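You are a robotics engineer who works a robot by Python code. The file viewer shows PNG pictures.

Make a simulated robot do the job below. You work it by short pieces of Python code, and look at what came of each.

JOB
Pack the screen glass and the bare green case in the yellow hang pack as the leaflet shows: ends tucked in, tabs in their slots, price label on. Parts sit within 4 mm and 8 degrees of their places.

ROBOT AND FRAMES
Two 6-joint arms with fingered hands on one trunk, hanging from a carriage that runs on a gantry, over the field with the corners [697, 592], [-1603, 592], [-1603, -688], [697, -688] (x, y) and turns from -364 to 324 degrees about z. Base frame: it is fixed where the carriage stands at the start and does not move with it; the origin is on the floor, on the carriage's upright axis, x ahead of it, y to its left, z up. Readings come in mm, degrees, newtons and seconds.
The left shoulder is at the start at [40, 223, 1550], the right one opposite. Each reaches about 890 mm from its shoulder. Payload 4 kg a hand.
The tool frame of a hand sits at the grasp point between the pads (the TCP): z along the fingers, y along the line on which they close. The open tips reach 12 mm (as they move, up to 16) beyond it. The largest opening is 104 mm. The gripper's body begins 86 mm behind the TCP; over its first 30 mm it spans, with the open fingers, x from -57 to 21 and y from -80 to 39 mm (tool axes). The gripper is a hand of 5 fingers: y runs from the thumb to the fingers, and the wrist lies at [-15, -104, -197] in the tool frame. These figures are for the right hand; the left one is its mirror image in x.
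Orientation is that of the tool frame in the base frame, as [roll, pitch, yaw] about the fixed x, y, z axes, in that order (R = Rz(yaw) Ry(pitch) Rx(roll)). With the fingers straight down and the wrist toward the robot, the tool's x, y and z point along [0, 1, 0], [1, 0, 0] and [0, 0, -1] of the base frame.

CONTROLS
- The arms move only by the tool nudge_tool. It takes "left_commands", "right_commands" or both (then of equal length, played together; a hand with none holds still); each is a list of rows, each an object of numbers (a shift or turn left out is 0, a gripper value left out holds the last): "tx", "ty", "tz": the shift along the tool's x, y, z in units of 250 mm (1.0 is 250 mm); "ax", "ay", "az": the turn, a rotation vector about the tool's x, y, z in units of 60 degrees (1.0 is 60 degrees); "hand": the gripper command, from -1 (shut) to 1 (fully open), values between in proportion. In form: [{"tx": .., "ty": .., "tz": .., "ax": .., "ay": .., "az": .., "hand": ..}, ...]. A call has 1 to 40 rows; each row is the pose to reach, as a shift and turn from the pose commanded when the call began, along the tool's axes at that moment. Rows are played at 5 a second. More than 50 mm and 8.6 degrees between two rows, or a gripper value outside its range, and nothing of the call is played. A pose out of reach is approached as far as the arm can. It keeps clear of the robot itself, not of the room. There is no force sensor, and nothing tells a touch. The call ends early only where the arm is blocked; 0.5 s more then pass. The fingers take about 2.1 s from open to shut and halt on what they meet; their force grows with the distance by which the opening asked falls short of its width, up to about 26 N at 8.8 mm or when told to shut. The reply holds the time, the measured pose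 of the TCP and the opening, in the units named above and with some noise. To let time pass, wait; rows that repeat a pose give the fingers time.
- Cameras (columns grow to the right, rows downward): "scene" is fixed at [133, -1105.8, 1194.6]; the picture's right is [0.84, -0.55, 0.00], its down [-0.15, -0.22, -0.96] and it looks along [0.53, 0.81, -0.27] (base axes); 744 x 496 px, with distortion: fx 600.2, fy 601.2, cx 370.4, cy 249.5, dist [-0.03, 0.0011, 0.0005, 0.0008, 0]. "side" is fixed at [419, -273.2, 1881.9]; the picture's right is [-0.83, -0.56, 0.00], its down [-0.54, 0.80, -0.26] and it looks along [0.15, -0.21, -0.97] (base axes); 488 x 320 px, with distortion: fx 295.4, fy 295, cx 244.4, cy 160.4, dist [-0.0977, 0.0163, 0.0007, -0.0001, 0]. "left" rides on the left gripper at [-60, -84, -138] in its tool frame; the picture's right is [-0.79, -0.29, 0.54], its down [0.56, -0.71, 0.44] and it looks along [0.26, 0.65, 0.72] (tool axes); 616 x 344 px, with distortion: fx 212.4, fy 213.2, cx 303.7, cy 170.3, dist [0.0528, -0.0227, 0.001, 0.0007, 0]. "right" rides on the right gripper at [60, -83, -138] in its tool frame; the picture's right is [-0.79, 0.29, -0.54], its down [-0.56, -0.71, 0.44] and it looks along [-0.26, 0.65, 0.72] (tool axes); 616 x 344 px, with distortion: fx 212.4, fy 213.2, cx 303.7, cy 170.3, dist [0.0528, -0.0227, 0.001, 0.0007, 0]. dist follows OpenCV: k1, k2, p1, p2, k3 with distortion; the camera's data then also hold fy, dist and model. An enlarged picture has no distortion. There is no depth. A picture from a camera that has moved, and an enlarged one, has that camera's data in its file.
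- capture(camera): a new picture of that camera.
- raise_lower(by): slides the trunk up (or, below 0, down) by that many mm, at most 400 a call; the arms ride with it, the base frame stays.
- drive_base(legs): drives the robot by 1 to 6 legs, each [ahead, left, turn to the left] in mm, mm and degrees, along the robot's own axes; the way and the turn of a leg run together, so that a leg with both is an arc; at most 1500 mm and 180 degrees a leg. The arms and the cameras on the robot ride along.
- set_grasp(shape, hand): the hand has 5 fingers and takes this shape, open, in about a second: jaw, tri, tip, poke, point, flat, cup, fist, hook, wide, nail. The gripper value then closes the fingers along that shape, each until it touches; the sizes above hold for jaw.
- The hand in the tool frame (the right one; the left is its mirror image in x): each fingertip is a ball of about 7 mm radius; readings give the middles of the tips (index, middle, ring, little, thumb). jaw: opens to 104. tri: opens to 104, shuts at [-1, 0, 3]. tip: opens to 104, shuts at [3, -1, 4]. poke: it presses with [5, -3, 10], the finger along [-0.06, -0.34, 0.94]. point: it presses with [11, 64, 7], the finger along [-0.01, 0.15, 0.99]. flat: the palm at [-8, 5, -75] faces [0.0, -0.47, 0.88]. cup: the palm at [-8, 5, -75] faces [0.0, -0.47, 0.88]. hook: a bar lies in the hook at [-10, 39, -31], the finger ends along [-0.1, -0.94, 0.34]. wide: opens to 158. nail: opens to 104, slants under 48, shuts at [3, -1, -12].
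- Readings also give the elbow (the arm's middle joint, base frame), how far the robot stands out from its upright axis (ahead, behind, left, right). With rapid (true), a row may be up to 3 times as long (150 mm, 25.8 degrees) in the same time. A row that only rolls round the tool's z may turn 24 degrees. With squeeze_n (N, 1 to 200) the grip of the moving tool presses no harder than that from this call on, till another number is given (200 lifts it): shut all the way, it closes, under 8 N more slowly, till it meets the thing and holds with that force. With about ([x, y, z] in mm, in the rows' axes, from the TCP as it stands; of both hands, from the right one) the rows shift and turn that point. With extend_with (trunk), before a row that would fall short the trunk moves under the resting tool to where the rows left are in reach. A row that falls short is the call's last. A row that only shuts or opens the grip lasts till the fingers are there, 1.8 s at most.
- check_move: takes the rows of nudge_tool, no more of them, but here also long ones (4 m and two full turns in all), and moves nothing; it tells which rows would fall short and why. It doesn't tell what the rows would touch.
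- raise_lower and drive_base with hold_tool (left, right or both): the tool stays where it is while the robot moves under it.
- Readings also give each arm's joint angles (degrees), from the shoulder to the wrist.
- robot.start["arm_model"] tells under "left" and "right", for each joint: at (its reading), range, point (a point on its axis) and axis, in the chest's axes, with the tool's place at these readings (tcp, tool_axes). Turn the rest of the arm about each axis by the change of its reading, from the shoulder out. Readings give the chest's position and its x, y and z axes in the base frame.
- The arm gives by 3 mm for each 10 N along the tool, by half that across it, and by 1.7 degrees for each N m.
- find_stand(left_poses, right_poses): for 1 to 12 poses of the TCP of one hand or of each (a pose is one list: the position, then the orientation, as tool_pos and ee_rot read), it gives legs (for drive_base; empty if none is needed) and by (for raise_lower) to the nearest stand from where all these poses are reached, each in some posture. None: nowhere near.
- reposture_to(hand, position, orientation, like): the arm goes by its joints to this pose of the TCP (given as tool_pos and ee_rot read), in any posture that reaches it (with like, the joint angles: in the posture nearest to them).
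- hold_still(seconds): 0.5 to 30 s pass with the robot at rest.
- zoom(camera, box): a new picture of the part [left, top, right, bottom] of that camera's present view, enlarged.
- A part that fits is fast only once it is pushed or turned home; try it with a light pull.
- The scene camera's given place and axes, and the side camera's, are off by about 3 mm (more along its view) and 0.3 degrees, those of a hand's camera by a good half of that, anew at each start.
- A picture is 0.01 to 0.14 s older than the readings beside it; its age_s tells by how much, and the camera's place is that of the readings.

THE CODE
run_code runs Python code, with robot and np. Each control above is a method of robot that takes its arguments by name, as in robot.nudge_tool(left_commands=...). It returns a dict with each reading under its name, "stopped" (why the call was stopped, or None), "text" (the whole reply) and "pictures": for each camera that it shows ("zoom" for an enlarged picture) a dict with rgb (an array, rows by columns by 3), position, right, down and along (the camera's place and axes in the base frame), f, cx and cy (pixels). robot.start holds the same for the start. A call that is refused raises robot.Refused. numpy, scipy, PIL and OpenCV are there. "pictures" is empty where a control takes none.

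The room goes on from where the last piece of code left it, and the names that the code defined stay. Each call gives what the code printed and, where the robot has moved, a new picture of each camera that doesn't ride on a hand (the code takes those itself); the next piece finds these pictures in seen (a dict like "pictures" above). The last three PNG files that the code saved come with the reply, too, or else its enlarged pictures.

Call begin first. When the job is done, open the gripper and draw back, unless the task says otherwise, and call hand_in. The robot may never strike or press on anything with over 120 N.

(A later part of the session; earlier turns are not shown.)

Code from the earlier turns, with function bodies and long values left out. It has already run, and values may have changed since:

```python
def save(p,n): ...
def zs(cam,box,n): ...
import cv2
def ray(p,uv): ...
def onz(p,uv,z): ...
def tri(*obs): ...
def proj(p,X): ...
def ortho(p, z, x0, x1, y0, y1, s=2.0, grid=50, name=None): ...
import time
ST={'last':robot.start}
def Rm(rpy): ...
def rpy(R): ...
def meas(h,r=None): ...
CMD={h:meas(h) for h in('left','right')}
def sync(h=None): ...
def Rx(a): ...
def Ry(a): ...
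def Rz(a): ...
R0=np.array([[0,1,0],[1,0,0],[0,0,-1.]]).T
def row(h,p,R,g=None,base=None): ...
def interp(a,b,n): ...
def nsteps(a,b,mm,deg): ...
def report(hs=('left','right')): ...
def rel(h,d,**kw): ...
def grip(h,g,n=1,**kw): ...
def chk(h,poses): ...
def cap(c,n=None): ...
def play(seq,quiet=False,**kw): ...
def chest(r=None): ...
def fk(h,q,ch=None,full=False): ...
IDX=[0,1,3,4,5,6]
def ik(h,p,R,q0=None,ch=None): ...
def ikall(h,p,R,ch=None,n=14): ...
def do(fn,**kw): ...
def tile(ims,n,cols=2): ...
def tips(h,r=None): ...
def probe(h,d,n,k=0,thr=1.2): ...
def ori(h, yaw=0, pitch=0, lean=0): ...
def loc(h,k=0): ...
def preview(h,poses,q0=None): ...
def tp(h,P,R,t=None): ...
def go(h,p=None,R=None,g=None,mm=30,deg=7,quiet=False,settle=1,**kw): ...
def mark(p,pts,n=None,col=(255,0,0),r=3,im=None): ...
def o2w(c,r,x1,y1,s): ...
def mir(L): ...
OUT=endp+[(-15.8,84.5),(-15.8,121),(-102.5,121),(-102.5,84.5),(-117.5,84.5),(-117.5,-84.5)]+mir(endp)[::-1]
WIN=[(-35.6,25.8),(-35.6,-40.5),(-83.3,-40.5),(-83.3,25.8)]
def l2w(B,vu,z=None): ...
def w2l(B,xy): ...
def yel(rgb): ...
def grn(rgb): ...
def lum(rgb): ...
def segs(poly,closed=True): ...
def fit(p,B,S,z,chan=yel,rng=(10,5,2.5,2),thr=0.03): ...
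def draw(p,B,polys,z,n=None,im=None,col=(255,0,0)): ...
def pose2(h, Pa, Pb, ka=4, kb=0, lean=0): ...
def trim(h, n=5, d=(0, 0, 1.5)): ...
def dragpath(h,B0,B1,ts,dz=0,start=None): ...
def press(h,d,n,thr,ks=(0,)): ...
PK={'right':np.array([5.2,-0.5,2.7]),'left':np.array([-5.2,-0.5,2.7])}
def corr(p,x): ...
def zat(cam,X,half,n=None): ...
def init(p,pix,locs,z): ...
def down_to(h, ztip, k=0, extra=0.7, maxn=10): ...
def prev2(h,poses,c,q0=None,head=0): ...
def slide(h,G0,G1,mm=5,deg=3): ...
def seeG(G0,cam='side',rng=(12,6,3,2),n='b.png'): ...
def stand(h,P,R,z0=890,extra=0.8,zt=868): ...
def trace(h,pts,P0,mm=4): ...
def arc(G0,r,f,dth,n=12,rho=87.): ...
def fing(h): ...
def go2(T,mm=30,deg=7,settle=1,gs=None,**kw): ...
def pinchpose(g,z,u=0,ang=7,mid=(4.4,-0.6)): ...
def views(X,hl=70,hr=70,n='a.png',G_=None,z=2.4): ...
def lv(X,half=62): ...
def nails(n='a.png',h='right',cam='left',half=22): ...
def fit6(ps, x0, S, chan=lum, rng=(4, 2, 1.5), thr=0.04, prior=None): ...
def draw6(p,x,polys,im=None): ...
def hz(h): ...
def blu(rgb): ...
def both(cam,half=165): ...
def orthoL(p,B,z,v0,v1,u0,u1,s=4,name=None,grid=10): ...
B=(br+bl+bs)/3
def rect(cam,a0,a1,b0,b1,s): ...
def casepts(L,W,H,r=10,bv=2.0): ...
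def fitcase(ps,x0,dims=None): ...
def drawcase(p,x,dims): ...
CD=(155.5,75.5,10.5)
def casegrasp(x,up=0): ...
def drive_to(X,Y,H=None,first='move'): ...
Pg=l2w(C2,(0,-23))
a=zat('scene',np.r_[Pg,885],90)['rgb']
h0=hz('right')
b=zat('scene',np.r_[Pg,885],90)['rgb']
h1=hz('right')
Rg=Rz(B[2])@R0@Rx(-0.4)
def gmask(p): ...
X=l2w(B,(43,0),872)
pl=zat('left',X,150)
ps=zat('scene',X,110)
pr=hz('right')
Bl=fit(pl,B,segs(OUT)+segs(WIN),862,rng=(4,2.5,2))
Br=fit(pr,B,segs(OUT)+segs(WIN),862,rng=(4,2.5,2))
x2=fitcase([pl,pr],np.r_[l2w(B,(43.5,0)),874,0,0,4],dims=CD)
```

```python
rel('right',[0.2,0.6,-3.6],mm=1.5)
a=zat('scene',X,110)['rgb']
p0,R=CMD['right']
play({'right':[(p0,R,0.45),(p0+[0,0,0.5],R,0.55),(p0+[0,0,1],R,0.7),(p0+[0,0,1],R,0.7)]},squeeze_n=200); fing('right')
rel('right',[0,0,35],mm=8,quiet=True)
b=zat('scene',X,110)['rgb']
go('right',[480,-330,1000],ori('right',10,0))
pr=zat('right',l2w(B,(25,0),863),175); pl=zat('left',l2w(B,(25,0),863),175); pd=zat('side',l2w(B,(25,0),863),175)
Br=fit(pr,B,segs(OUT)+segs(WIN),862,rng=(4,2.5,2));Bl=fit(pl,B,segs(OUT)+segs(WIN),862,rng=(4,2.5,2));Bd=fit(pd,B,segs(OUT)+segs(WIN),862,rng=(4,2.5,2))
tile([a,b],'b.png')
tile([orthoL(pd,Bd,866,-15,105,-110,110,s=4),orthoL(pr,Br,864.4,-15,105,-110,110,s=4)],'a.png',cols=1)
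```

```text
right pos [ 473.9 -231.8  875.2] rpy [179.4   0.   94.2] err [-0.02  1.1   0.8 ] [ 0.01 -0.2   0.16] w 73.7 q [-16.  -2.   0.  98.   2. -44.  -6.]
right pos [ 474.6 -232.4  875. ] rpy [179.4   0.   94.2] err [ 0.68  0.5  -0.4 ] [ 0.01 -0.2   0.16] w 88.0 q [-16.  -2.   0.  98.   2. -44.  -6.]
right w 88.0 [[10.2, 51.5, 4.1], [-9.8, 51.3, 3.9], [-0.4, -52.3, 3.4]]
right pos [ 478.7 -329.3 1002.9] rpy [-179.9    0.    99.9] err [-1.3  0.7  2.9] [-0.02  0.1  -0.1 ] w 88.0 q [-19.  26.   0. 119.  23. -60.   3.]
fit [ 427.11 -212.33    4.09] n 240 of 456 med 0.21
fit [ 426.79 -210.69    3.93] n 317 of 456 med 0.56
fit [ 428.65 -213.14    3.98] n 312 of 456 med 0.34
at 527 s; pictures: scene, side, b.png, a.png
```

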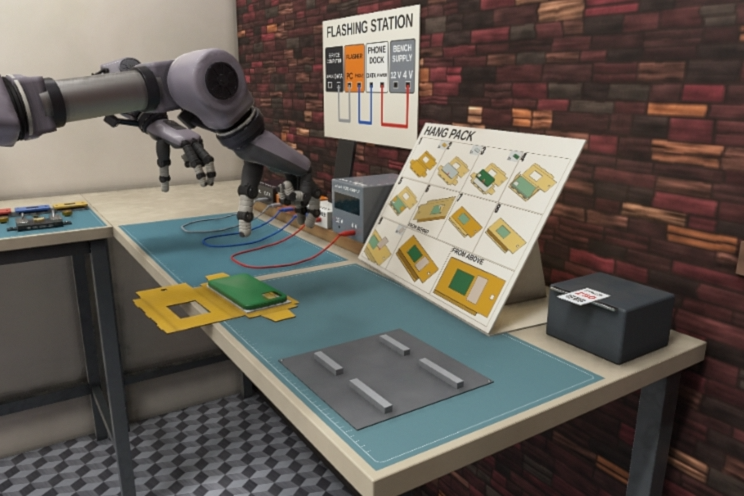

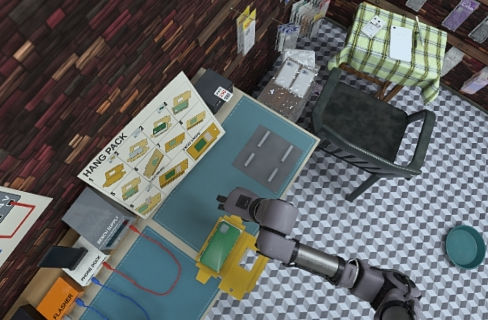

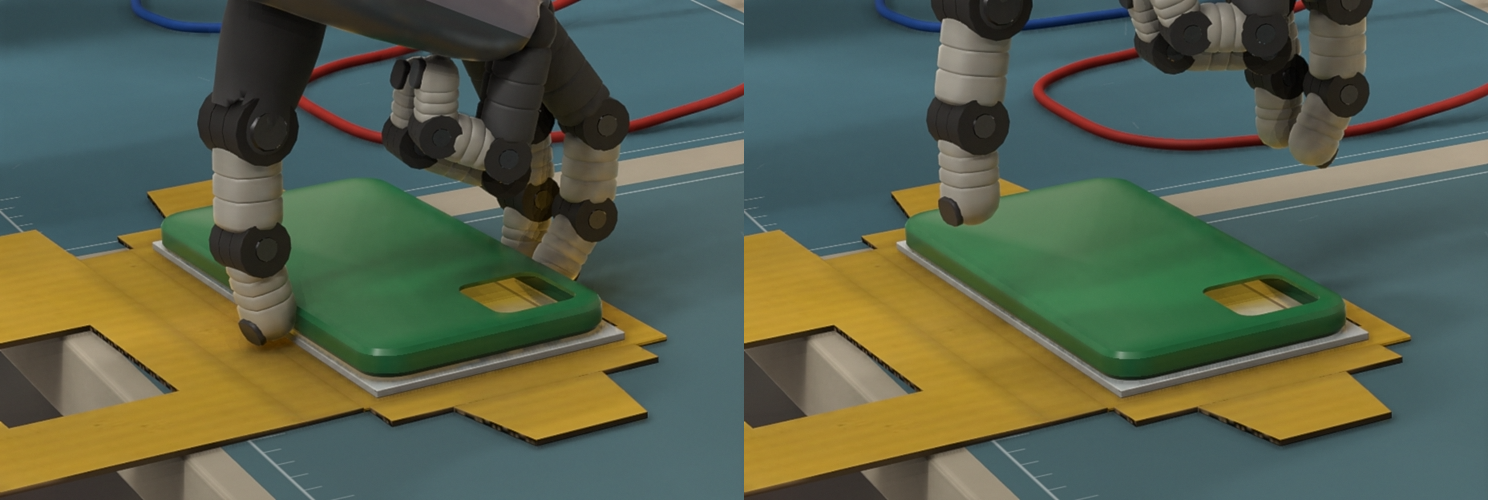

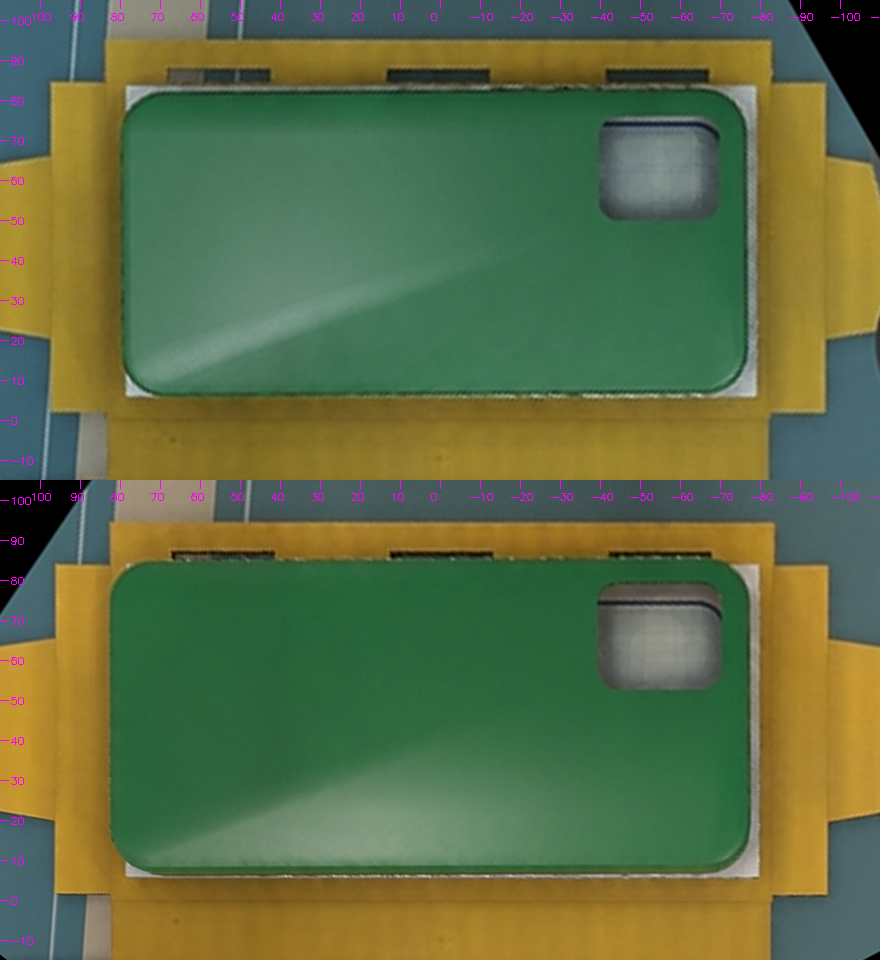

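```python
B=np.array([428.4,-212.2,4.0])
PT={'right':np.array([10.9,63.1,0.2]),'left':np.array([-10.9,63.1,0.2])}
def wori(h,wyaw,pitch=0,lean=0):
    # world azimuth of the tool's y
    s=1 if h=='right' else -1
    return ori(h,s*wyaw,pitch,lean)
def score(tasks,c,hd,show=False):
    ch=(np.array(c,float),Rz(hd)); m=99; out=[]
    for h,p,R in tasks:
        q,e=ik(h,np.array(p,float),R,[0,5,0,85,35,-55,-50],ch)
        s=min(q[1]+11,(abs(q[5])-12)/2,(q[3]-22)/2,(138-q[3])/2,(110-abs(q[5]))/2,(65-q[1])/2) if e<0.5 else -20-e
        m=min(m,s); out.append((h,q[IDX].round(0).astype(int).tolist()))
    if show: print(np.round(c),hd,round(m,1),out)
    return m
def best_stand(tasks,hds=(0,),xs=(380,440),ys=range(-150,151,30),zs=(1480,1540),n=3):
    P=np.mean([t[1] for t in tasks],0); res=[]
    for hd in hds:
        for x in xs:
            for y in ys:
                for z in zs:
                    c=np.r_[(P-Rz(hd)@[x,y,0])[:2],z]; res.append((score(tasks,c,hd),c,hd))
    res.sort(key=lambda r:-r[0])
    for r in res[:n]: score(tasks,r[1],r[2],True)
    return res[0]
t0=time.time()
tasks=[('right',l2w(B,(43.5,-127),857),wori('right',-3)),('left',)+tp('left',l2w(B,(43.5,25),882),wori('left',-85,8),PT['left']),('right',)+tp('right',l2w(B,(43.5,-55),885),wori('right',60,20),PK['right'])]
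best_stand(tasks,hds=(0,-15,-30),ys=range(-120,61,30)); print(time.time()-t0)
```

```text
[  39. -151. 1540.] 0 0.2 [('right', [-2, -10, 66, -21, -29, 14]), ('left', [18, -11, 53, 37, -68, -96]), ('right', [4, 2, 71, 62, -57, -87])]
[  69.  -69. 1540.] -15 -0.1 [('right', [4, -11, 64, -4, -32, -12]), ('left', [4, -10, 71, 36, -63, -84]), ('right', [14, -1, 58, 60, -68, -97])]
[ 113.    5. 1540.] -30 -0.9 [('right', [10, -12, 58, 8, -35, -34]), ('left', [-6, -11, 82, 33, -54, -73]), ('right', [28, -3, 35, 58, -73, -111])]
14.819945573806763
at 527 s; pictures: none, as the robot has not moved
```

```python
do('set_grasp',shape='nail',hand='right'); grip('right',-0.14,n=2,quiet=True); fing('right')
do('set_grasp',shape='point',hand='left'); print(ST['last']['left_fingertips'])
go2({'right':([480,-230,980],ori('right',0,0)),'left':([450,230,990],ori('left',70,8))},quiet=True)
do('raise_lower',by=45)
drive_to(45,-135,0)
def nailpose(vu,z,ang=8.7,mid=(4.6,-0.7),h='right'):
    s=1 if h=='right' else -1
    R=Rz(B[2]-s*ang)@R0; return (l2w(B,vu,z)-R@np.r_[s*mid[0],mid[1],0],R)
RLp=wori('left',-82,6)
HL=lambda z,u=50: tp('left',l2w(B,(43.5,u),z),RLp,PT['left'])
print(preview('right',[nailpose((43.5,-126),900),nailpose((43.5,-126),856)]),preview('left',[HL(930),HL(881)]))
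chk('right',[nailpose((43.5,-126),900),nailpose((43.5,-126),856)]); chk('left',[HL(930),HL(881)]);
```

```text
right w 43.1 [[8.6, 27.9, -12.9], [-10.2, -4.1, -47.2], [-0.4, -30.0, -13.2]]
[[-12.4, 64.9, -1.2], [9.7, -6.6, -54.6], [25.5, -11.5, -55.3], [41.4, -12.0, -61.3], [-18.8, 32.6, -26.8]]
base [93.8, 21.2, -0.1] chest [92.5, 22.5, 1532.7]
base [42.3, -132.8, -0.3] chest [44.2, -132.0, 1532.5]
  -> [ -6. -10.   0.  82. -16. -40.   9.] err 0.0 minq2 -10
  -> [ -3.  -9.   0.  70. -18. -31.  14.] err 0.0 minq2 -10
  -> [  9. -14.   0.  76.  29. -79. -85.] err 0.0 minq2 -14
  -> [ 12. -12.   0.  62.  33. -70. -90.] err 0.0 minq2 -14
True False
every row is in reach
right fingertips at the last pose, as now bent (base frame): [[510.0, -331.0, 867.0], [476.0, -348.0, 902.0], [472.0, -363.0, 910.0], [467.0, -379.0, 917.0], [450.0, -335.0, 868.0]]
left hand would fall short: row 1, 2 (row 1: the arm would meet the robot's body; short by 29.0 mm and 2.0 degrees; another posture of the arm reaches the last pose; with extend_with the robot looks for a place from which the rows are in reach)
left fingertips at the last pose, as now bent (base frame): [[468.0, -159.0, 882.0], [478.0, -81.0, 932.0], [493.0, -75.0, 937.0], [509.0, -72.0, 941.0], [456.0, -126.0, 905.0]]
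at 536 s; pictures: scene, side
```

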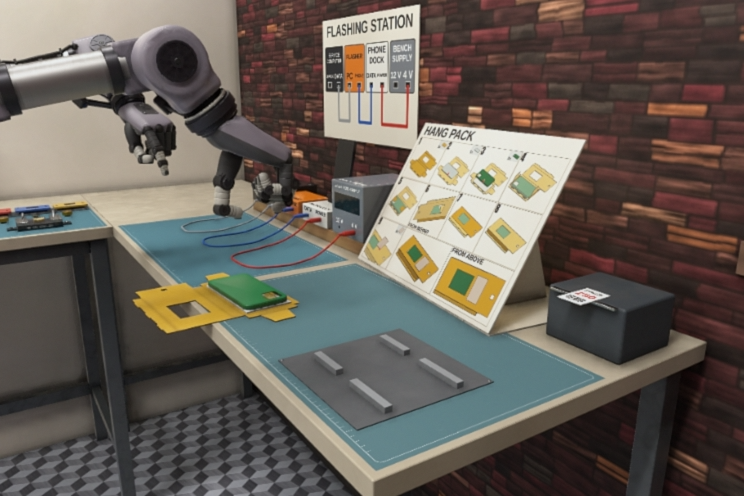

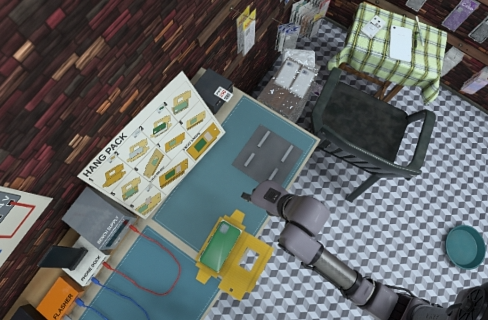

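```python
PT['left']=np.array([-11.5,64,-0.5])
RLp=wori('left',-78,20)
ok=preview('left',[HL(915),HL(881)]); r=chk('left',[HL(915),HL(881)])
if 'every row' in r['text']:
    go('left',*HL(915)); go('left',*HL(888),mm=8)
    print(tips('left')[0],w2l(B,tips('left')[0]))
    go('right',*nailpose((43.5,-126),900)); go('right',*nailpose((43.5,-126),866),mm=8)
    print(w2l(B,tips('right')[[0,4]]),tips('right')[[0,4],2])
    zat('scene',l2w(B,(30,-40),890),150,'a.png'); zat('right',l2w(B,(43,-115),865),70,'b.png'); zat('left',l2w(B,(43,-100),865),90,'c.png')
```

```text
-> [  9.  -6.   0.  67.  53. -70. -94.] err 0.0 minq2 -6
  -> [  14.   -6.    0.   54.   57.  -65. -102.] err 0.0 minq2 -6
every row is in reach
left fingertips at the last pose, as now bent (base frame): [[468.0, -158.0, 881.0], [471.0, -70.0, 911.0], [486.0, -62.0, 915.0], [501.0, -57.0, 918.0], [453.0, -121.0, 895.0]]
left pos [464.9 -96.7 894.9] rpy [160.2   0.1  12.2] err [-2.19  1.54  2.26] [0.17 0.14 0.2 ] w 96.4 q [  8.  -6.   0.  68.  53. -70. -94.]
left pos [466.8 -96.7 866.1] rpy [160.2   0.   12.3] err [-0.29  1.54  0.46] [0.2  0.04 0.3 ] w 96.4 q [  12.   -6.    0.   57.   56.  -66. -100.]
[ 468.74 -157.7   887.17] [44.04 51.56]
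right pos [ 480.7 -337.7  899. ] rpy [-179.8    0.1   85.6] err [-0.2  1.8 -1. ] [-0.08  0.21  0.3 ] w 43.0 q [ -6. -10.   0.  82. -16. -40.   9.]
right pos [ 480.5 -339.1  864.9] rpy [-179.8    0.1   85.6] err [-0.4  0.4 -1.1] [-0.08  0.21  0.3 ] w 43.0 q [ -4.  -9.   0.  73. -18. -33.  12.]
[[  73.55 -125.7 ]
 [  12.45 -125.37]] [876.68 877.81]
at 543 s; pictures: scene, side, a.png, b.png, c.png
```

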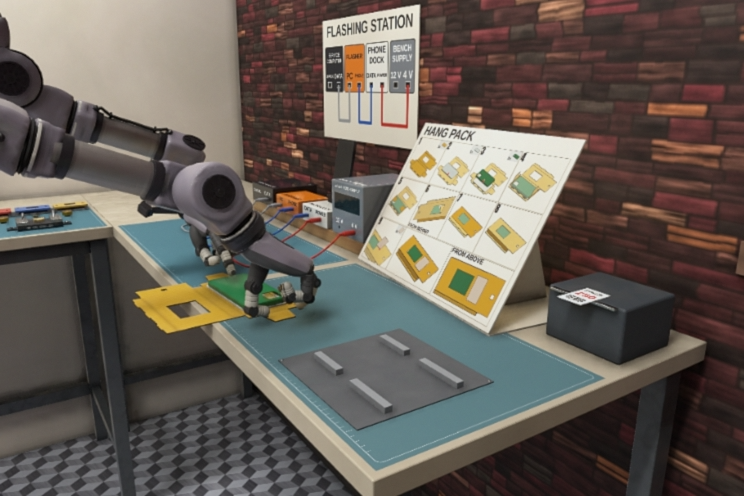

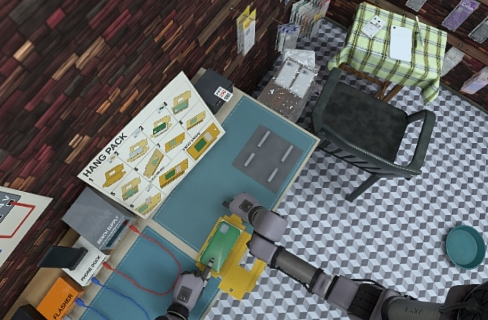

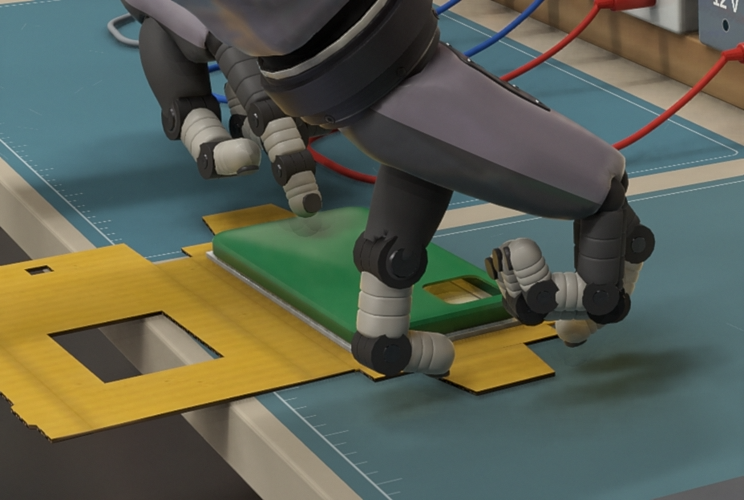

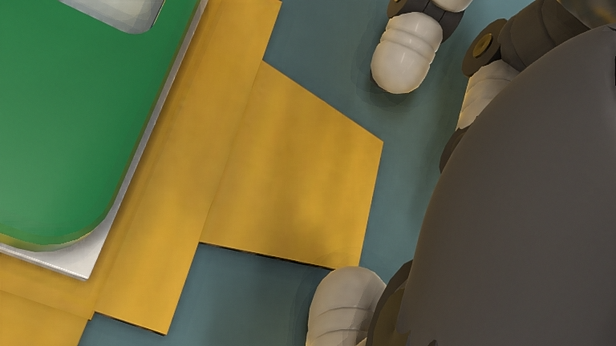

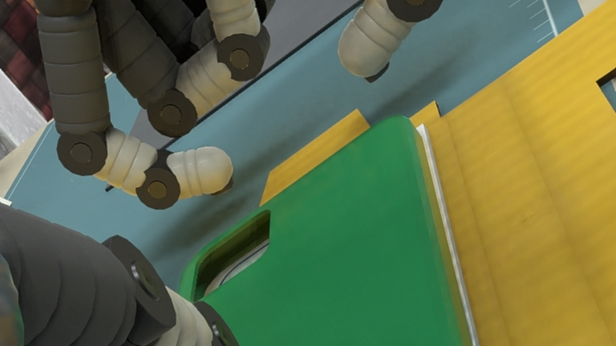

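```python
rel('left',[0,0,-3],quiet=True)
press('left',[0,0,-1],7,1.6)
go('right',*nailpose((43.5,-124),859),mm=4,quiet=True)
press('right',[0,0,-1],6,0.9,ks=(0,4))
a=zat('scene',l2w(B,(43,-115),872),70)['rgb']
grip('right',-0.48,n=3,squeeze_n=5); fing('right')
b=zat('scene',l2w(B,(43,-115),872),70)['rgb']
rel('right',Rz(B[2])@[0,1.3,11.5],mm=2.5); fing('right')
c=zat('scene',l2w(B,(43,-115),872),70)['rgb']
tile([a,b,c,zat('right',l2w(B,(43,-115),865),70)['rgb']],'a.png')
```

```text
0 cmd [467.09 -98.24 861.64] err [-0.79  0.44  0.16] tipz [882.87] lag [-0.05]
1 cmd [467.09 -98.24 860.64] err [-0.99 -0.76  0.76] tipz [882.49] lag [0.57]
2 cmd [467.09 -98.24 859.64] err [-0.29  0.14  1.16] tipz [881.89] lag [0.97]
3 cmd [467.09 -98.24 858.64] err [-1.49  0.04  0.16] tipz [879.89] lag [-0.03]
4 cmd [467.09 -98.24 857.64] err [ 0.81 -2.36  0.96] tipz [879.69] lag [0.77]
5 cmd [467.09 -98.24 856.64] err [ 0.41 -0.76  1.16] tipz [879.] lag [1.07]
6 cmd [467.09 -98.24 855.64] err [-0.89 -0.56  1.56] tipz [878.66] lag [1.73]
0 cmd [ 480.76 -337.51  858.  ] err [-0.06  0.51 -0.1 ] tipz [869.68 870.81] lag [-0.22  0.01]
1 cmd [ 480.76 -337.51  857.  ] err [-0.66  0.81 -1.2 ] tipz [867.58 868.71] lag [-1.32 -1.09]
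2 cmd [ 480.76 -337.51  856.  ] err [-0.16  0.71 -0.7 ] tipz [866.95 868.15] lag [-0.95 -0.65]
3 cmd [ 480.76 -337.51  855.  ] err [ 1.74  1.31 -0.5 ] tipz [866.21 867.3 ] lag [-0.69 -0.5 ]
4 cmd [ 480.76 -337.51  854.  ] err [1.54 1.21 0.7 ] tipz [866.46 867.45] lag [0.56 0.65]
5 cmd [ 480.76 -337.51  853.  ] err [1.54 1.21 1.8 ] tipz [866.58 867.55] lag [1.68 1.75]
right pos [ 481.8 -336.8  853.8] rpy [179.9  -0.1  85.3] err [1.04 0.71 0.8 ] [ 0.09 -0.11 -0.  ] w 35.1 q [ -3.  -9.   0.  69. -19. -30.  15.]
right w 35.1 [[8.8, 22.9, -12.8], [-10.5, -3.9, -49.5], [0.7, -24.8, -13.9]]
right pos [ 480.8 -335.5  863. ] rpy [-179.9    0.    85.3] err [ 0.13  0.71 -1.5 ] [ 0.01  0.1  -0.  ] w 32.7 q [ -4.  -9.   0.  72. -19. -32.  14.]
right w 32.7 [[8.9, 22.1, -12.0], [-9.8, -3.2, -54.4], [-0.1, -24.7, -13.0]]
at 555 s; pictures: scene, side, a.png
```

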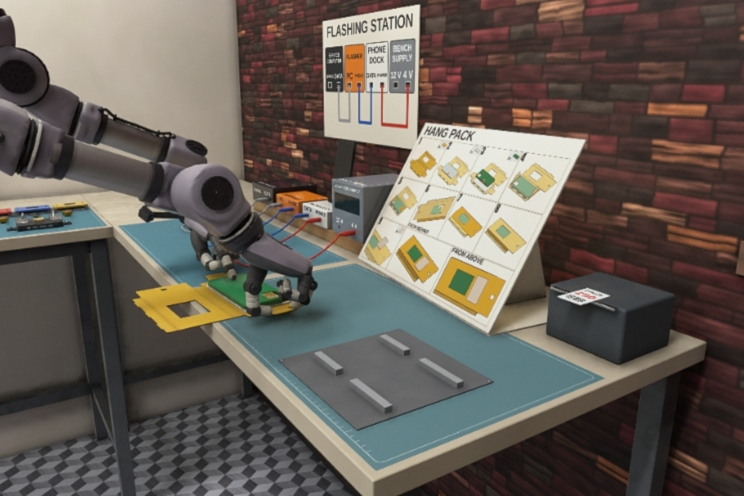

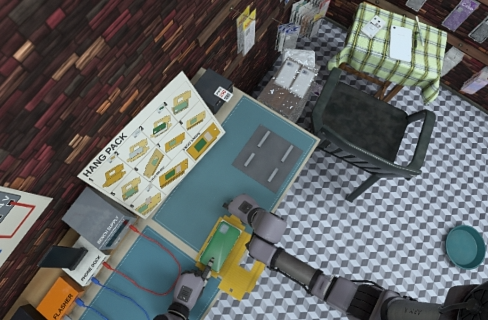

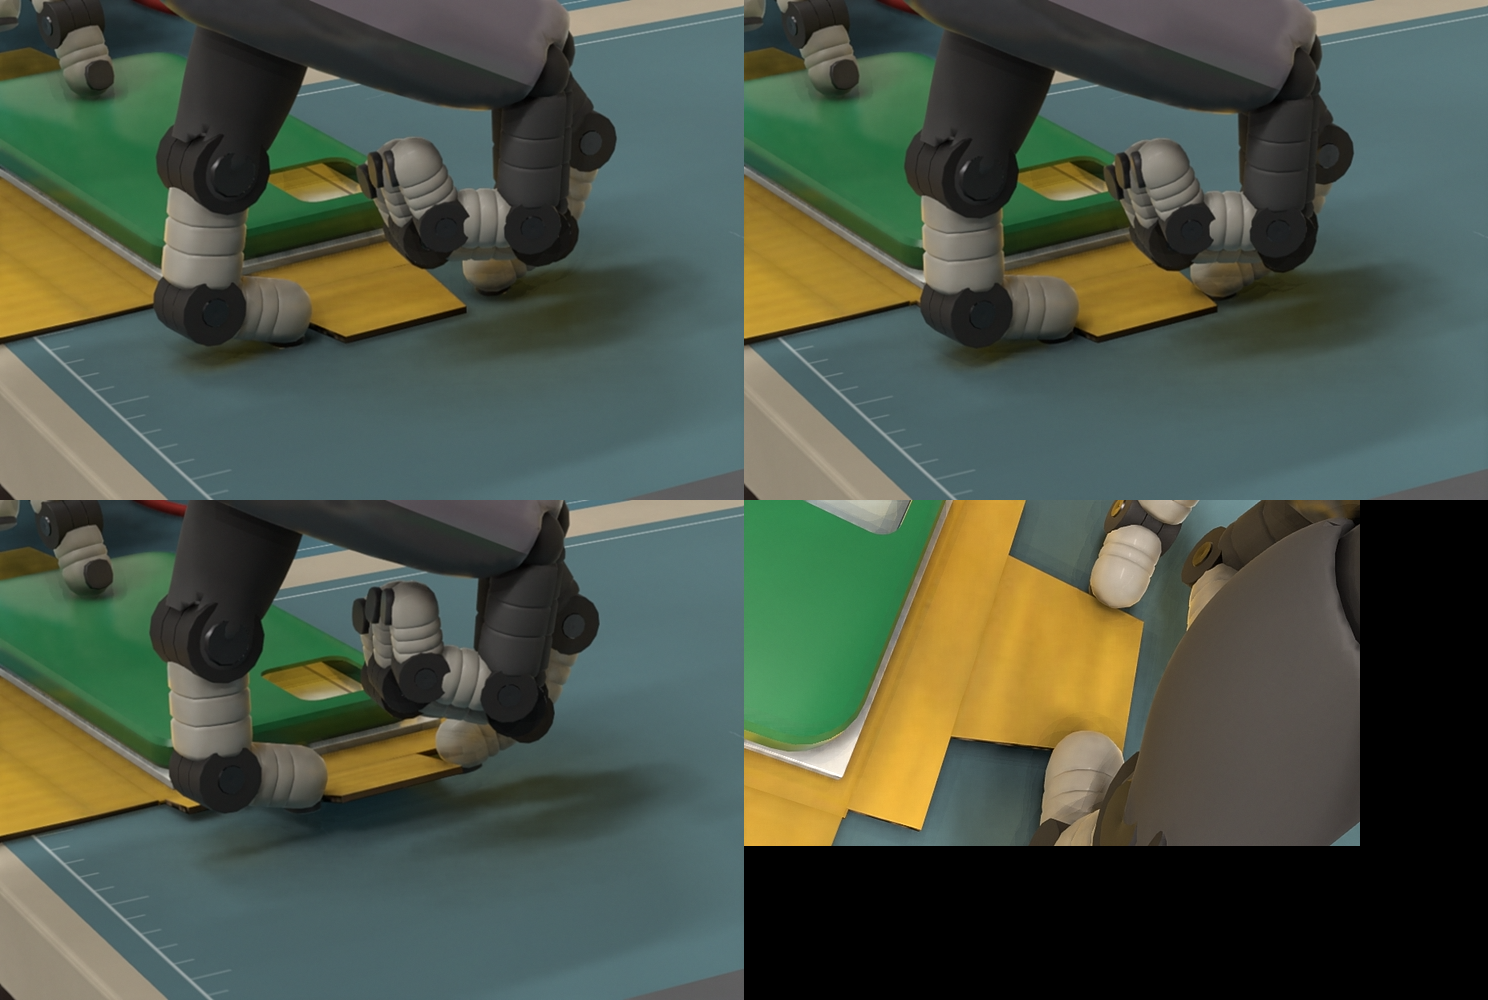

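```python
rel('left',[0,0,-1],quiet=True)
z0=854.6; Lp=124-84.0
seq=[]
for a in np.arange(18,41,4):
    seq.append(nailpose((43.5,-84-Lp*np.cos(np.radians(a))),z0+Lp*np.sin(np.radians(a))))
play({'right':seq+[seq[-1]]}); fing('right')
a=zat('scene',l2w(B,(43,-105),878),80)['rgb']; b=zat('right',l2w(B,(43,-105),875),70)['rgb']; c=zat('left',l2w(B,(43,-100),875),90)['rgb']
tile([a,b,c],'a.png')
```

```text
right pos [ 480.  -328.7  878.8] rpy [-179.9    0.    85.3] err [-0.17  0.35 -0.43] [ 0.01  0.1  -0.  ] w 27.7 q [ -5. -11.   0.  76. -19. -35.  12.]
right w 27.7 [[8.2, 18.4, -11.8], [-9.9, -4.2, -46.3], [1.0, -21.5, -12.9]]
at 557 s; pictures: scene, side, a.png
```

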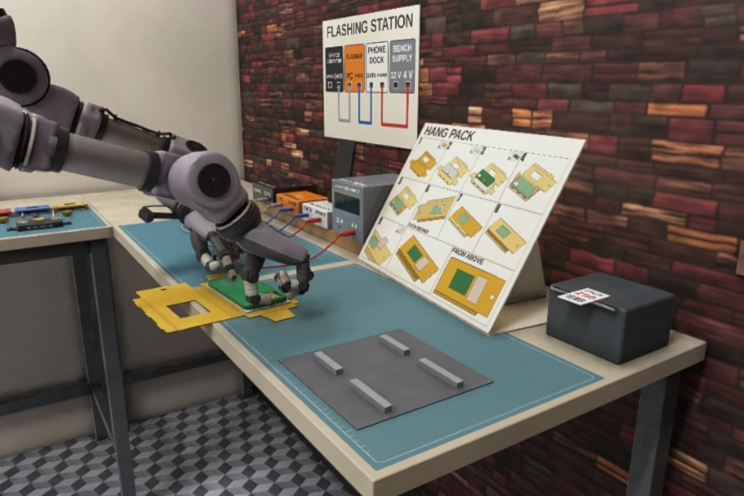

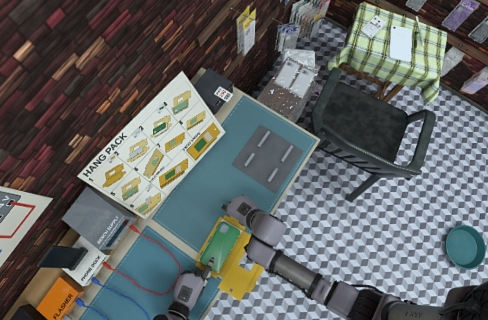

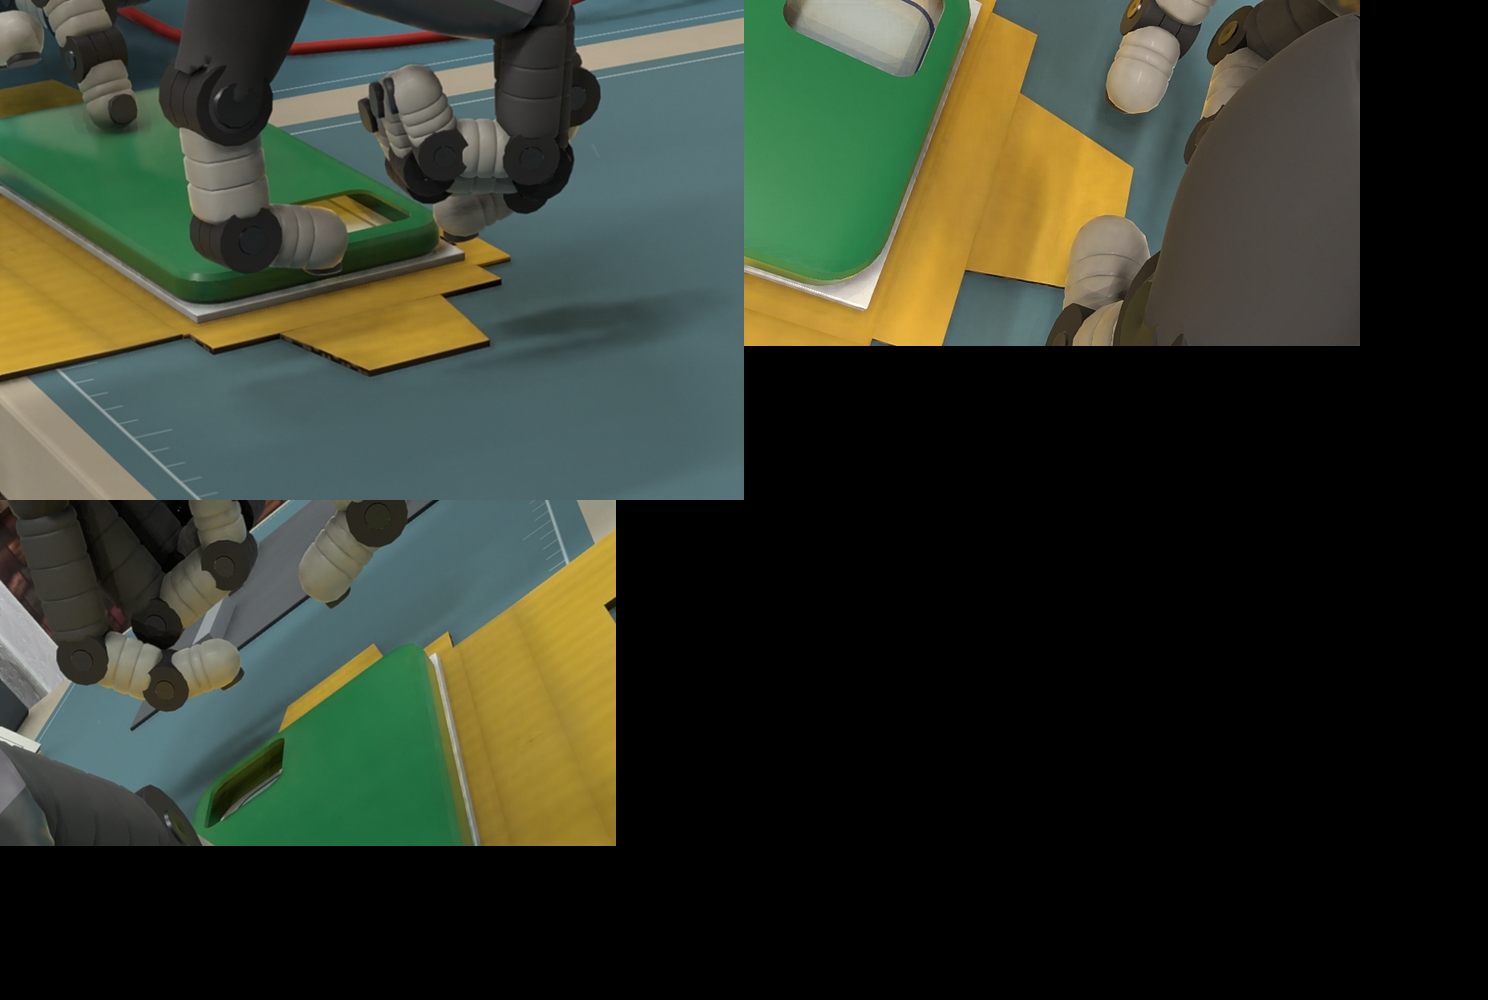

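```python
rel('left',[0,0,12],mm=5,quiet=True)
grip('right',-0.14,n=2,quiet=True,squeeze_n=200)
go('right',*nailpose((43.5,-124),866),mm=8,quiet=True)
p=zat('right',l2w(B,(43,-105),862),90); Bn=fit(p,B,segs(OUT),862,rng=(4,2.5,2))
go('right',*nailpose((43.5,-124),853.7),mm=4)
X=l2w(B,(30,-95),870)
a=zat('scene',X,75)['rgb']
grip('right',-0.48,n=3,squeeze_n=6,quiet=True); fing('right')
rel('right',Rz(B[2])@[0,0.8,11],mm=2.5); fing('right')
c=zat('scene',X,75)['rgb']
tile([a,c],'a.png')
```

```text
fit [ 430.6  -210.72    4.13] n 64 of 370 med 0.22
right pos [ 481.5 -337.   855.6] rpy [179.9   0.   85.2] err [0.74 0.51 1.9 ] [-0.01 -0.1  -0.1 ] w 43.2 q [ -3.  -9.   0.  69. -20. -30.  15.]
right w 34.5 [[8.5, 23.7, -13.5], [-9.8, -3.8, -48.3], [0.1, -24.8, -13.6]]
right pos [ 481.6 -333.5  863.5] rpy [-179.9    0.1   85.3] err [ 0.89  3.21 -1.2 ] [-0.09  0.11 -0.  ] w 32.1 q [ -4. -10.   0.  72. -19. -32.  14.]
right w 32.1 [[7.5, 22.5, -12.7], [-9.4, -4.0, -54.1], [0.4, -25.2, -13.6]]
at 564 s; pictures: scene, side, a.png
```

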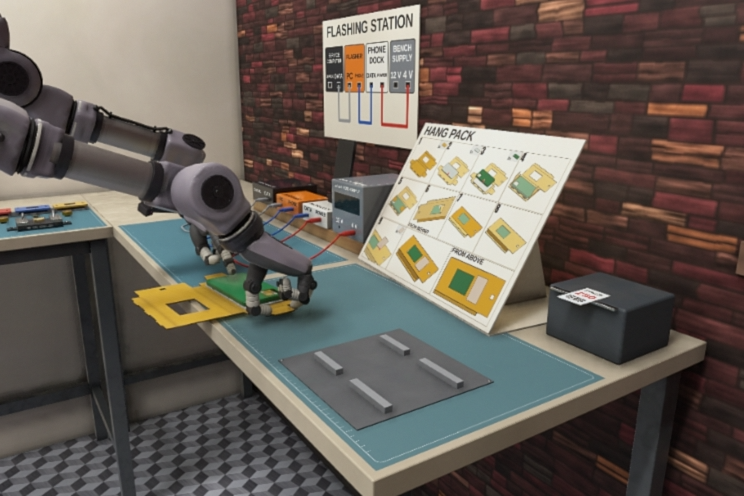

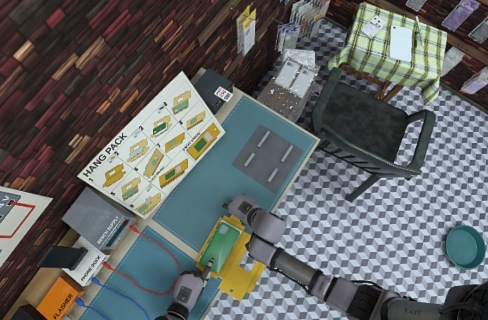

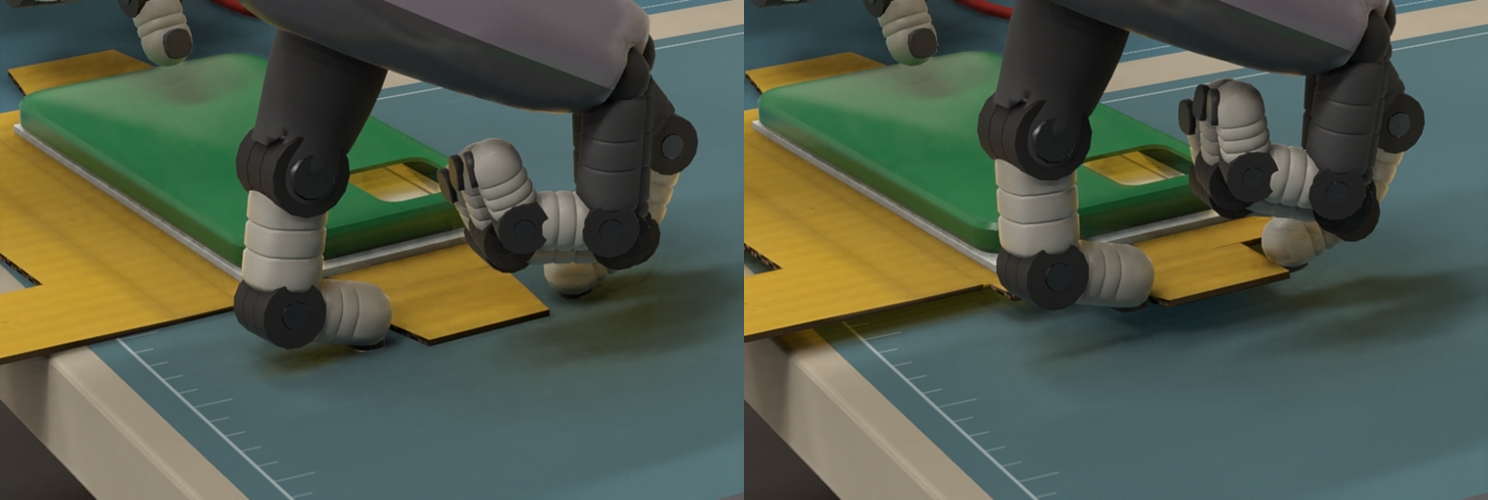

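```python
rel('right',Rz(B[2])@[0,-0.8,-9],mm=2.5,quiet=True)
grip('right',-0.1,n=2,quiet=True,squeeze_n=200)
rel('right',[0,-10,40],mm=10,quiet=True)
grip('right',0.15,n=2,quiet=True); fing('right')
TH={'right':np.array([0.3,-37.9,-5.6]),'left':np.array([-0.3,-37.9,-5.6])}
RT=wori('right',B[2]+90,22)
THp=lambda u,z: tp('right',l2w(B,(43.5,u),z),RT,TH['right'])
RLp=wori('left',-78,15)
tasks=[('right',)+THp(-148,869),('right',)+THp(-105,912),('right',)+THp(-60,890),('left',)+HL(881,20)]
c=chest()[0]
score(tasks,c,0,True)
for c in ((60,-260,1470),(60,-290,1470),(80,-260,1450),(40,-260,1490)): score(tasks,c,0,True)
```

```text
right w 59.4 [[9.1, 36.5, -4.1], [-9.8, -4.9, -47.4], [0.4, -38.4, -5.0]]
[  44. -132. 1532.] 0 -26.8 [('right', [34, 9, 21, 66, -82, -126]), ('right', [20, 6, 56, 64, -89, -106]), ('right', [21, 1, 50, 60, -84, -109]), ('left', [13, -11, 57, 45, -64, -96])]
[  60 -260 1470] 0 -3.3 [('right', [14, -3, 69, 56, -89, -98]), ('right', [11, -9, 80, 50, -93, -90]), ('right', [12, -14, 73, 45, -88, -94]), ('left', [3, 3, 83, 55, -78, -86])]
[  60 -290 1470] 0 -6.7 [('right', [14, -7, 69, 52, -87, -97]), ('right', [11, -13, 79, 46, -91, -91]), ('right', [13, -18, 71, 42, -85, -94]), ('left', [4, 7, 82, 60, -79, -87])]
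[  80 -260 1450] 0 -5.0 [('right', [8, -4, 80, 55, -92, -93]), ('right', [6, -11, 89, 49, -96, -87]), ('right', [7, -16, 83, 43, -92, -91]), ('left', [-1, 4, 91, 55, -81, -82])]
[  40 -260 1490] 0 -1.8 [('right', [20, -3, 56, 57, -85, -103]), ('right', [16, -8, 70, 51, -89, -94]), ('right', [18, -13, 62, 47, -83, -98]), ('left', [8, 3, 73, 56, -76, -90])]
at 570 s; pictures: scene, side
```

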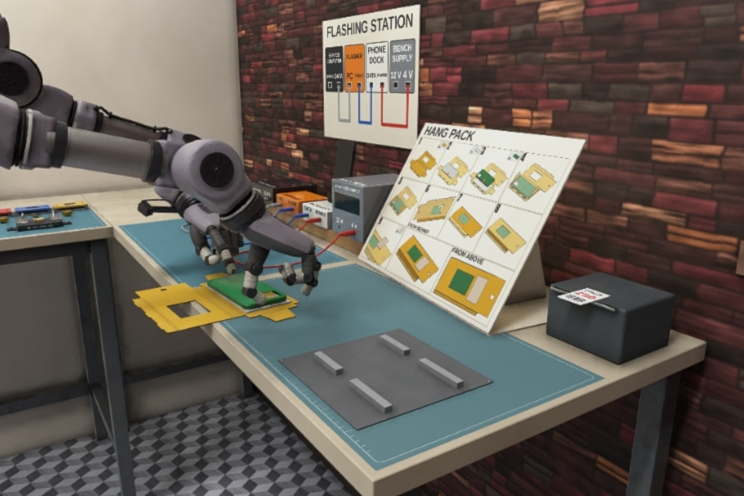

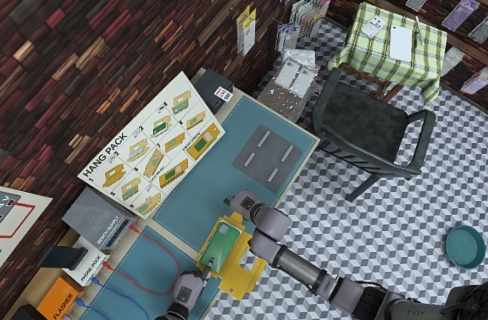

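```python
go2({'left':(CMD['left'][0]+[0,60,45],RLp),'right':(CMD['right'][0]+[0,-10,60],wori('right',45,10))},quiet=True)
do('raise_lower',by=-30)
rel('left',[0,60,30],quiet=True)
drive_to(60,-225,0)
go2({'left':(CMD['left'][0]+[0,0,35],RLp),'right':(CMD['right'][0]+[0,20,30],wori('right',80,20))},quiet=True)
do('raise_lower',by=-32)
pr=zat('side',l2w(B,(10,0),862),200); Bn=fit(pr,B,segs(OUT)+segs(WIN),862,rng=(4,2.5,2))
if preview('right',[THp(-152,900),THp(-152,869),THp(-105,912)]) and preview('left',[HL(910,25),HL(880,25)]):
    go('left',*HL(910,25),quiet=True); go('left',*HL(886,25),mm=8)
    go('right',*THp(-152,905),quiet=True); go('right',*THp(-152,875),mm=8)
    print(w2l(B,tips('right')[[0,4]]),tips('right')[[0,4],2],w2l(B,tips('left')[0]),tips('left')[0,2])
    zat('scene',l2w(B,(30,-80),890),130,'a.png'); zat('right',l2w(B,(43,-130),865),60,'b.png'); zat('left',l2w(B,(43,-130),865),90,'c.png')
```

```text
base [42.1, -133.3, -0.3] chest [44.6, -134.3, 1504.7]
base [62.4, -228.4, -0.6] chest [60.0, -223.4, 1504.1]
base [62.5, -228.7, -0.6] chest [59.2, -224.4, 1472.5]
fit [ 428.54 -210.88    4.26] n 378 of 456 med 0.4
  -> [ 12.   1.   0.  77.  60. -93. -93.] err 0.0 minq2 1
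  -> [ 14.   1.   0.  68.  60. -90. -99.] err 0.0 minq2 1
  -> [ 11.  -5.   0.  80.  54. -94. -91.] err 0.0 minq2 -5
  -> [  2.  -1.   0.  89.  50. -81. -81.] err 0.0 minq2 -1
  -> [  3.  -1.   0.  82.  51. -77. -86.] err 0.0 minq2 -1
left pos [ 469.  -119.3  867.6] rpy [165.    0.1  12. ] err [ 0.53  2.19 -1.35] [-0.02  0.1  -0.  ] w 0.0 q [  3.  -0.   0.  83.  51. -78. -85.]
right pos [ 480.1 -323.9  882.3] rpy [ 157.8    0.1 -176.1] err [ 0.   -0.27 -1.71] [ 0.21 -0.09 -0.1 ] w 59.4 q [ 14.   2.   0.  69.  60. -90. -98.]
[[  34.71  -82.77]
 [  43.33 -152.48]] [899.87 872.42] [45.01 27.93] 883.8502800950479
at 583 s; pictures: scene, side, a.png, b.png, c.png
```

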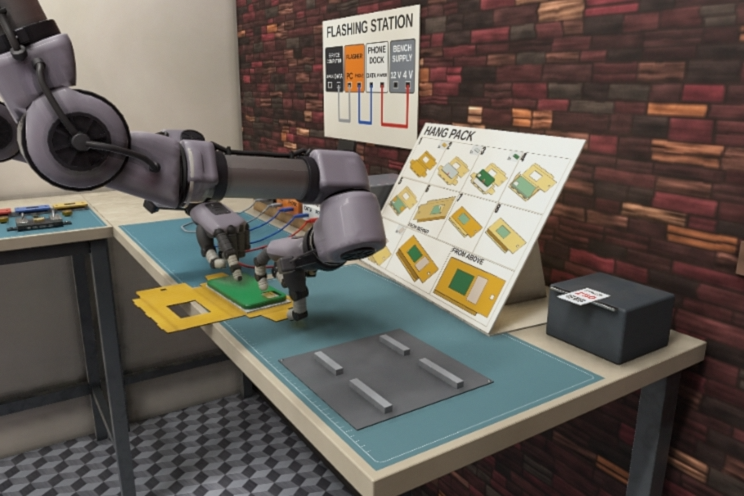

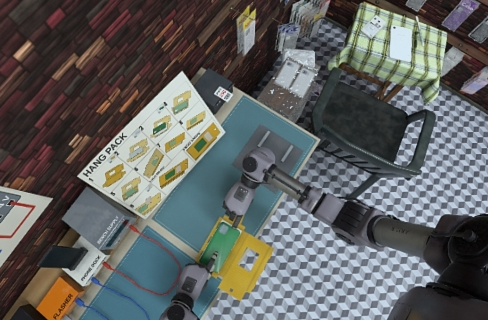

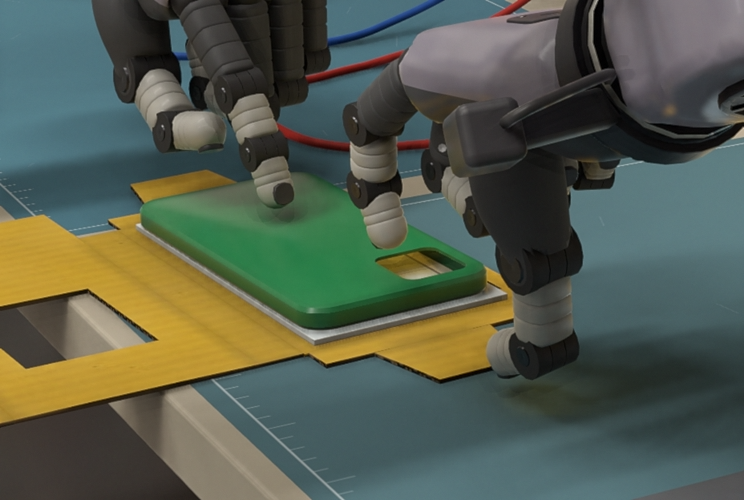

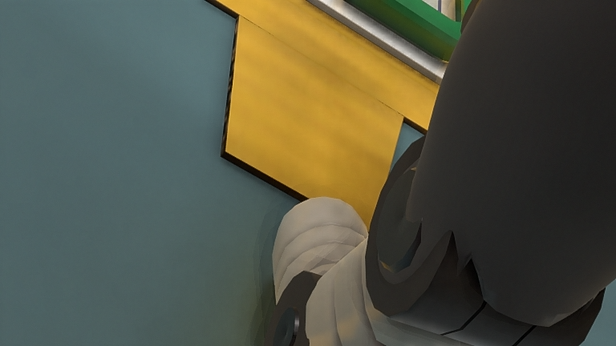

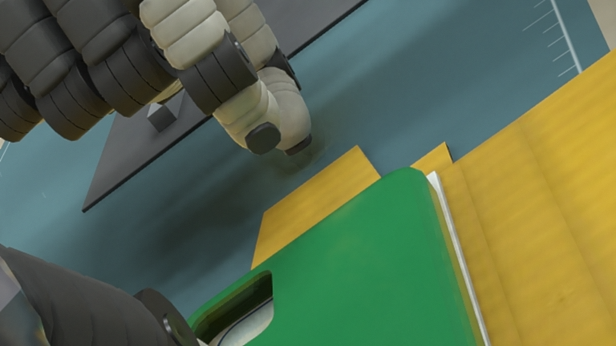

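```python
B=np.array([428.6,-210.6,4.2])
RT=wori('right',B[2]+90,22)
rel('left',[0,0,-3],quiet=True)
press('left',[0,0,-1.2],7,3.2)
go('right',*THp(-146,871),mm=4,quiet=True)
press('right',[0,0,-1],6,0.8,ks=(4,))
zth=CMD['right'][0][2]-THp(-146,0)[0][2]; print('thumb cmd z',zth)
def tview(n='a.png',X=None):
    X=l2w(B,(43,-112),880) if X is None else X
    a=zat('scene',X,70)['rgb']; b=zat('right',X,60)['rgb']; return [a,b]
go('right',*THp(-138,zth+0.5),mm=2); print(w2l(B,tips('right')[4]),loc('right',4))
i1=tview()
def tharc(angs,r):
    return [THp(-84-6-r*np.cos(np.radians(a)),zth+0.8+r*np.sin(np.radians(a))) for a in angs]
seq=tharc([1,3,6,9,12,15,15],46.5)
play({'right':seq}); print(w2l(B,tips('right')[4]),loc('right',4))
tile(i1+tview(),'a.png')
```

```text
0 cmd [ 468.47 -121.49  864.75] err [-1.17  2.09 -1.35] tipz [879.45] lag [-1.44]
1 cmd [ 468.47 -121.49  863.55] err [ 0.63  1.99 -0.85] tipz [878.86] lag [-0.83]
2 cmd [ 468.47 -121.49  862.35] err [-0.37  1.89 -1.05] tipz [878.12] lag [-0.37]
3 cmd [ 468.47 -121.49  861.15] err [-0.17  1.69 -0.25] tipz [877.74] lag [0.45]
4 cmd [ 468.47 -121.49  859.95] err [ 0.73 -0.01  1.45] tipz [878.56] lag [2.46]
5 cmd [ 468.47 -121.49  858.75] err [1.43 0.89 2.05] tipz [878.25] lag [3.36]
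0 cmd [ 480.25 -315.86  879.01] err [ 0.05 -0.64 -1.31] tipz [867.82] lag [-1.44]
1 cmd [ 480.25 -315.86  878.01] err [-0.65  0.26  0.49] tipz [868.62] lag [0.36]
2 cmd [ 480.25 -315.86  877.01] err [ 1.25 -0.74 -0.51] tipz [868.52] lag [1.26]
thumb cmd z 868.0
right pos [ 478.7 -310.1  878. ] rpy [ 158.2    0.1 -175.8] err [-0.96 -2.22  0.49] [-0.19 -0.11 -0.  ] w 59.8 q [ 14.  -1.   0.  68.  58. -90. -99.]
[  42.5  -139.95] [  0.2 -38.1  -4.5]
right pos [ 479.4 -306.1  890. ] rpy [ 158.     0.2 -175.8] err [-0.04 -1.29  0.16] [ 0.01 -0.2   0.  ] w 59.4 q [ 13.  -1.   0.  72.  58. -91. -97.]
[  43.5  -135.98] [  0.2 -38.1  -4.5]
at 595 s; pictures: scene, side, a.png
```

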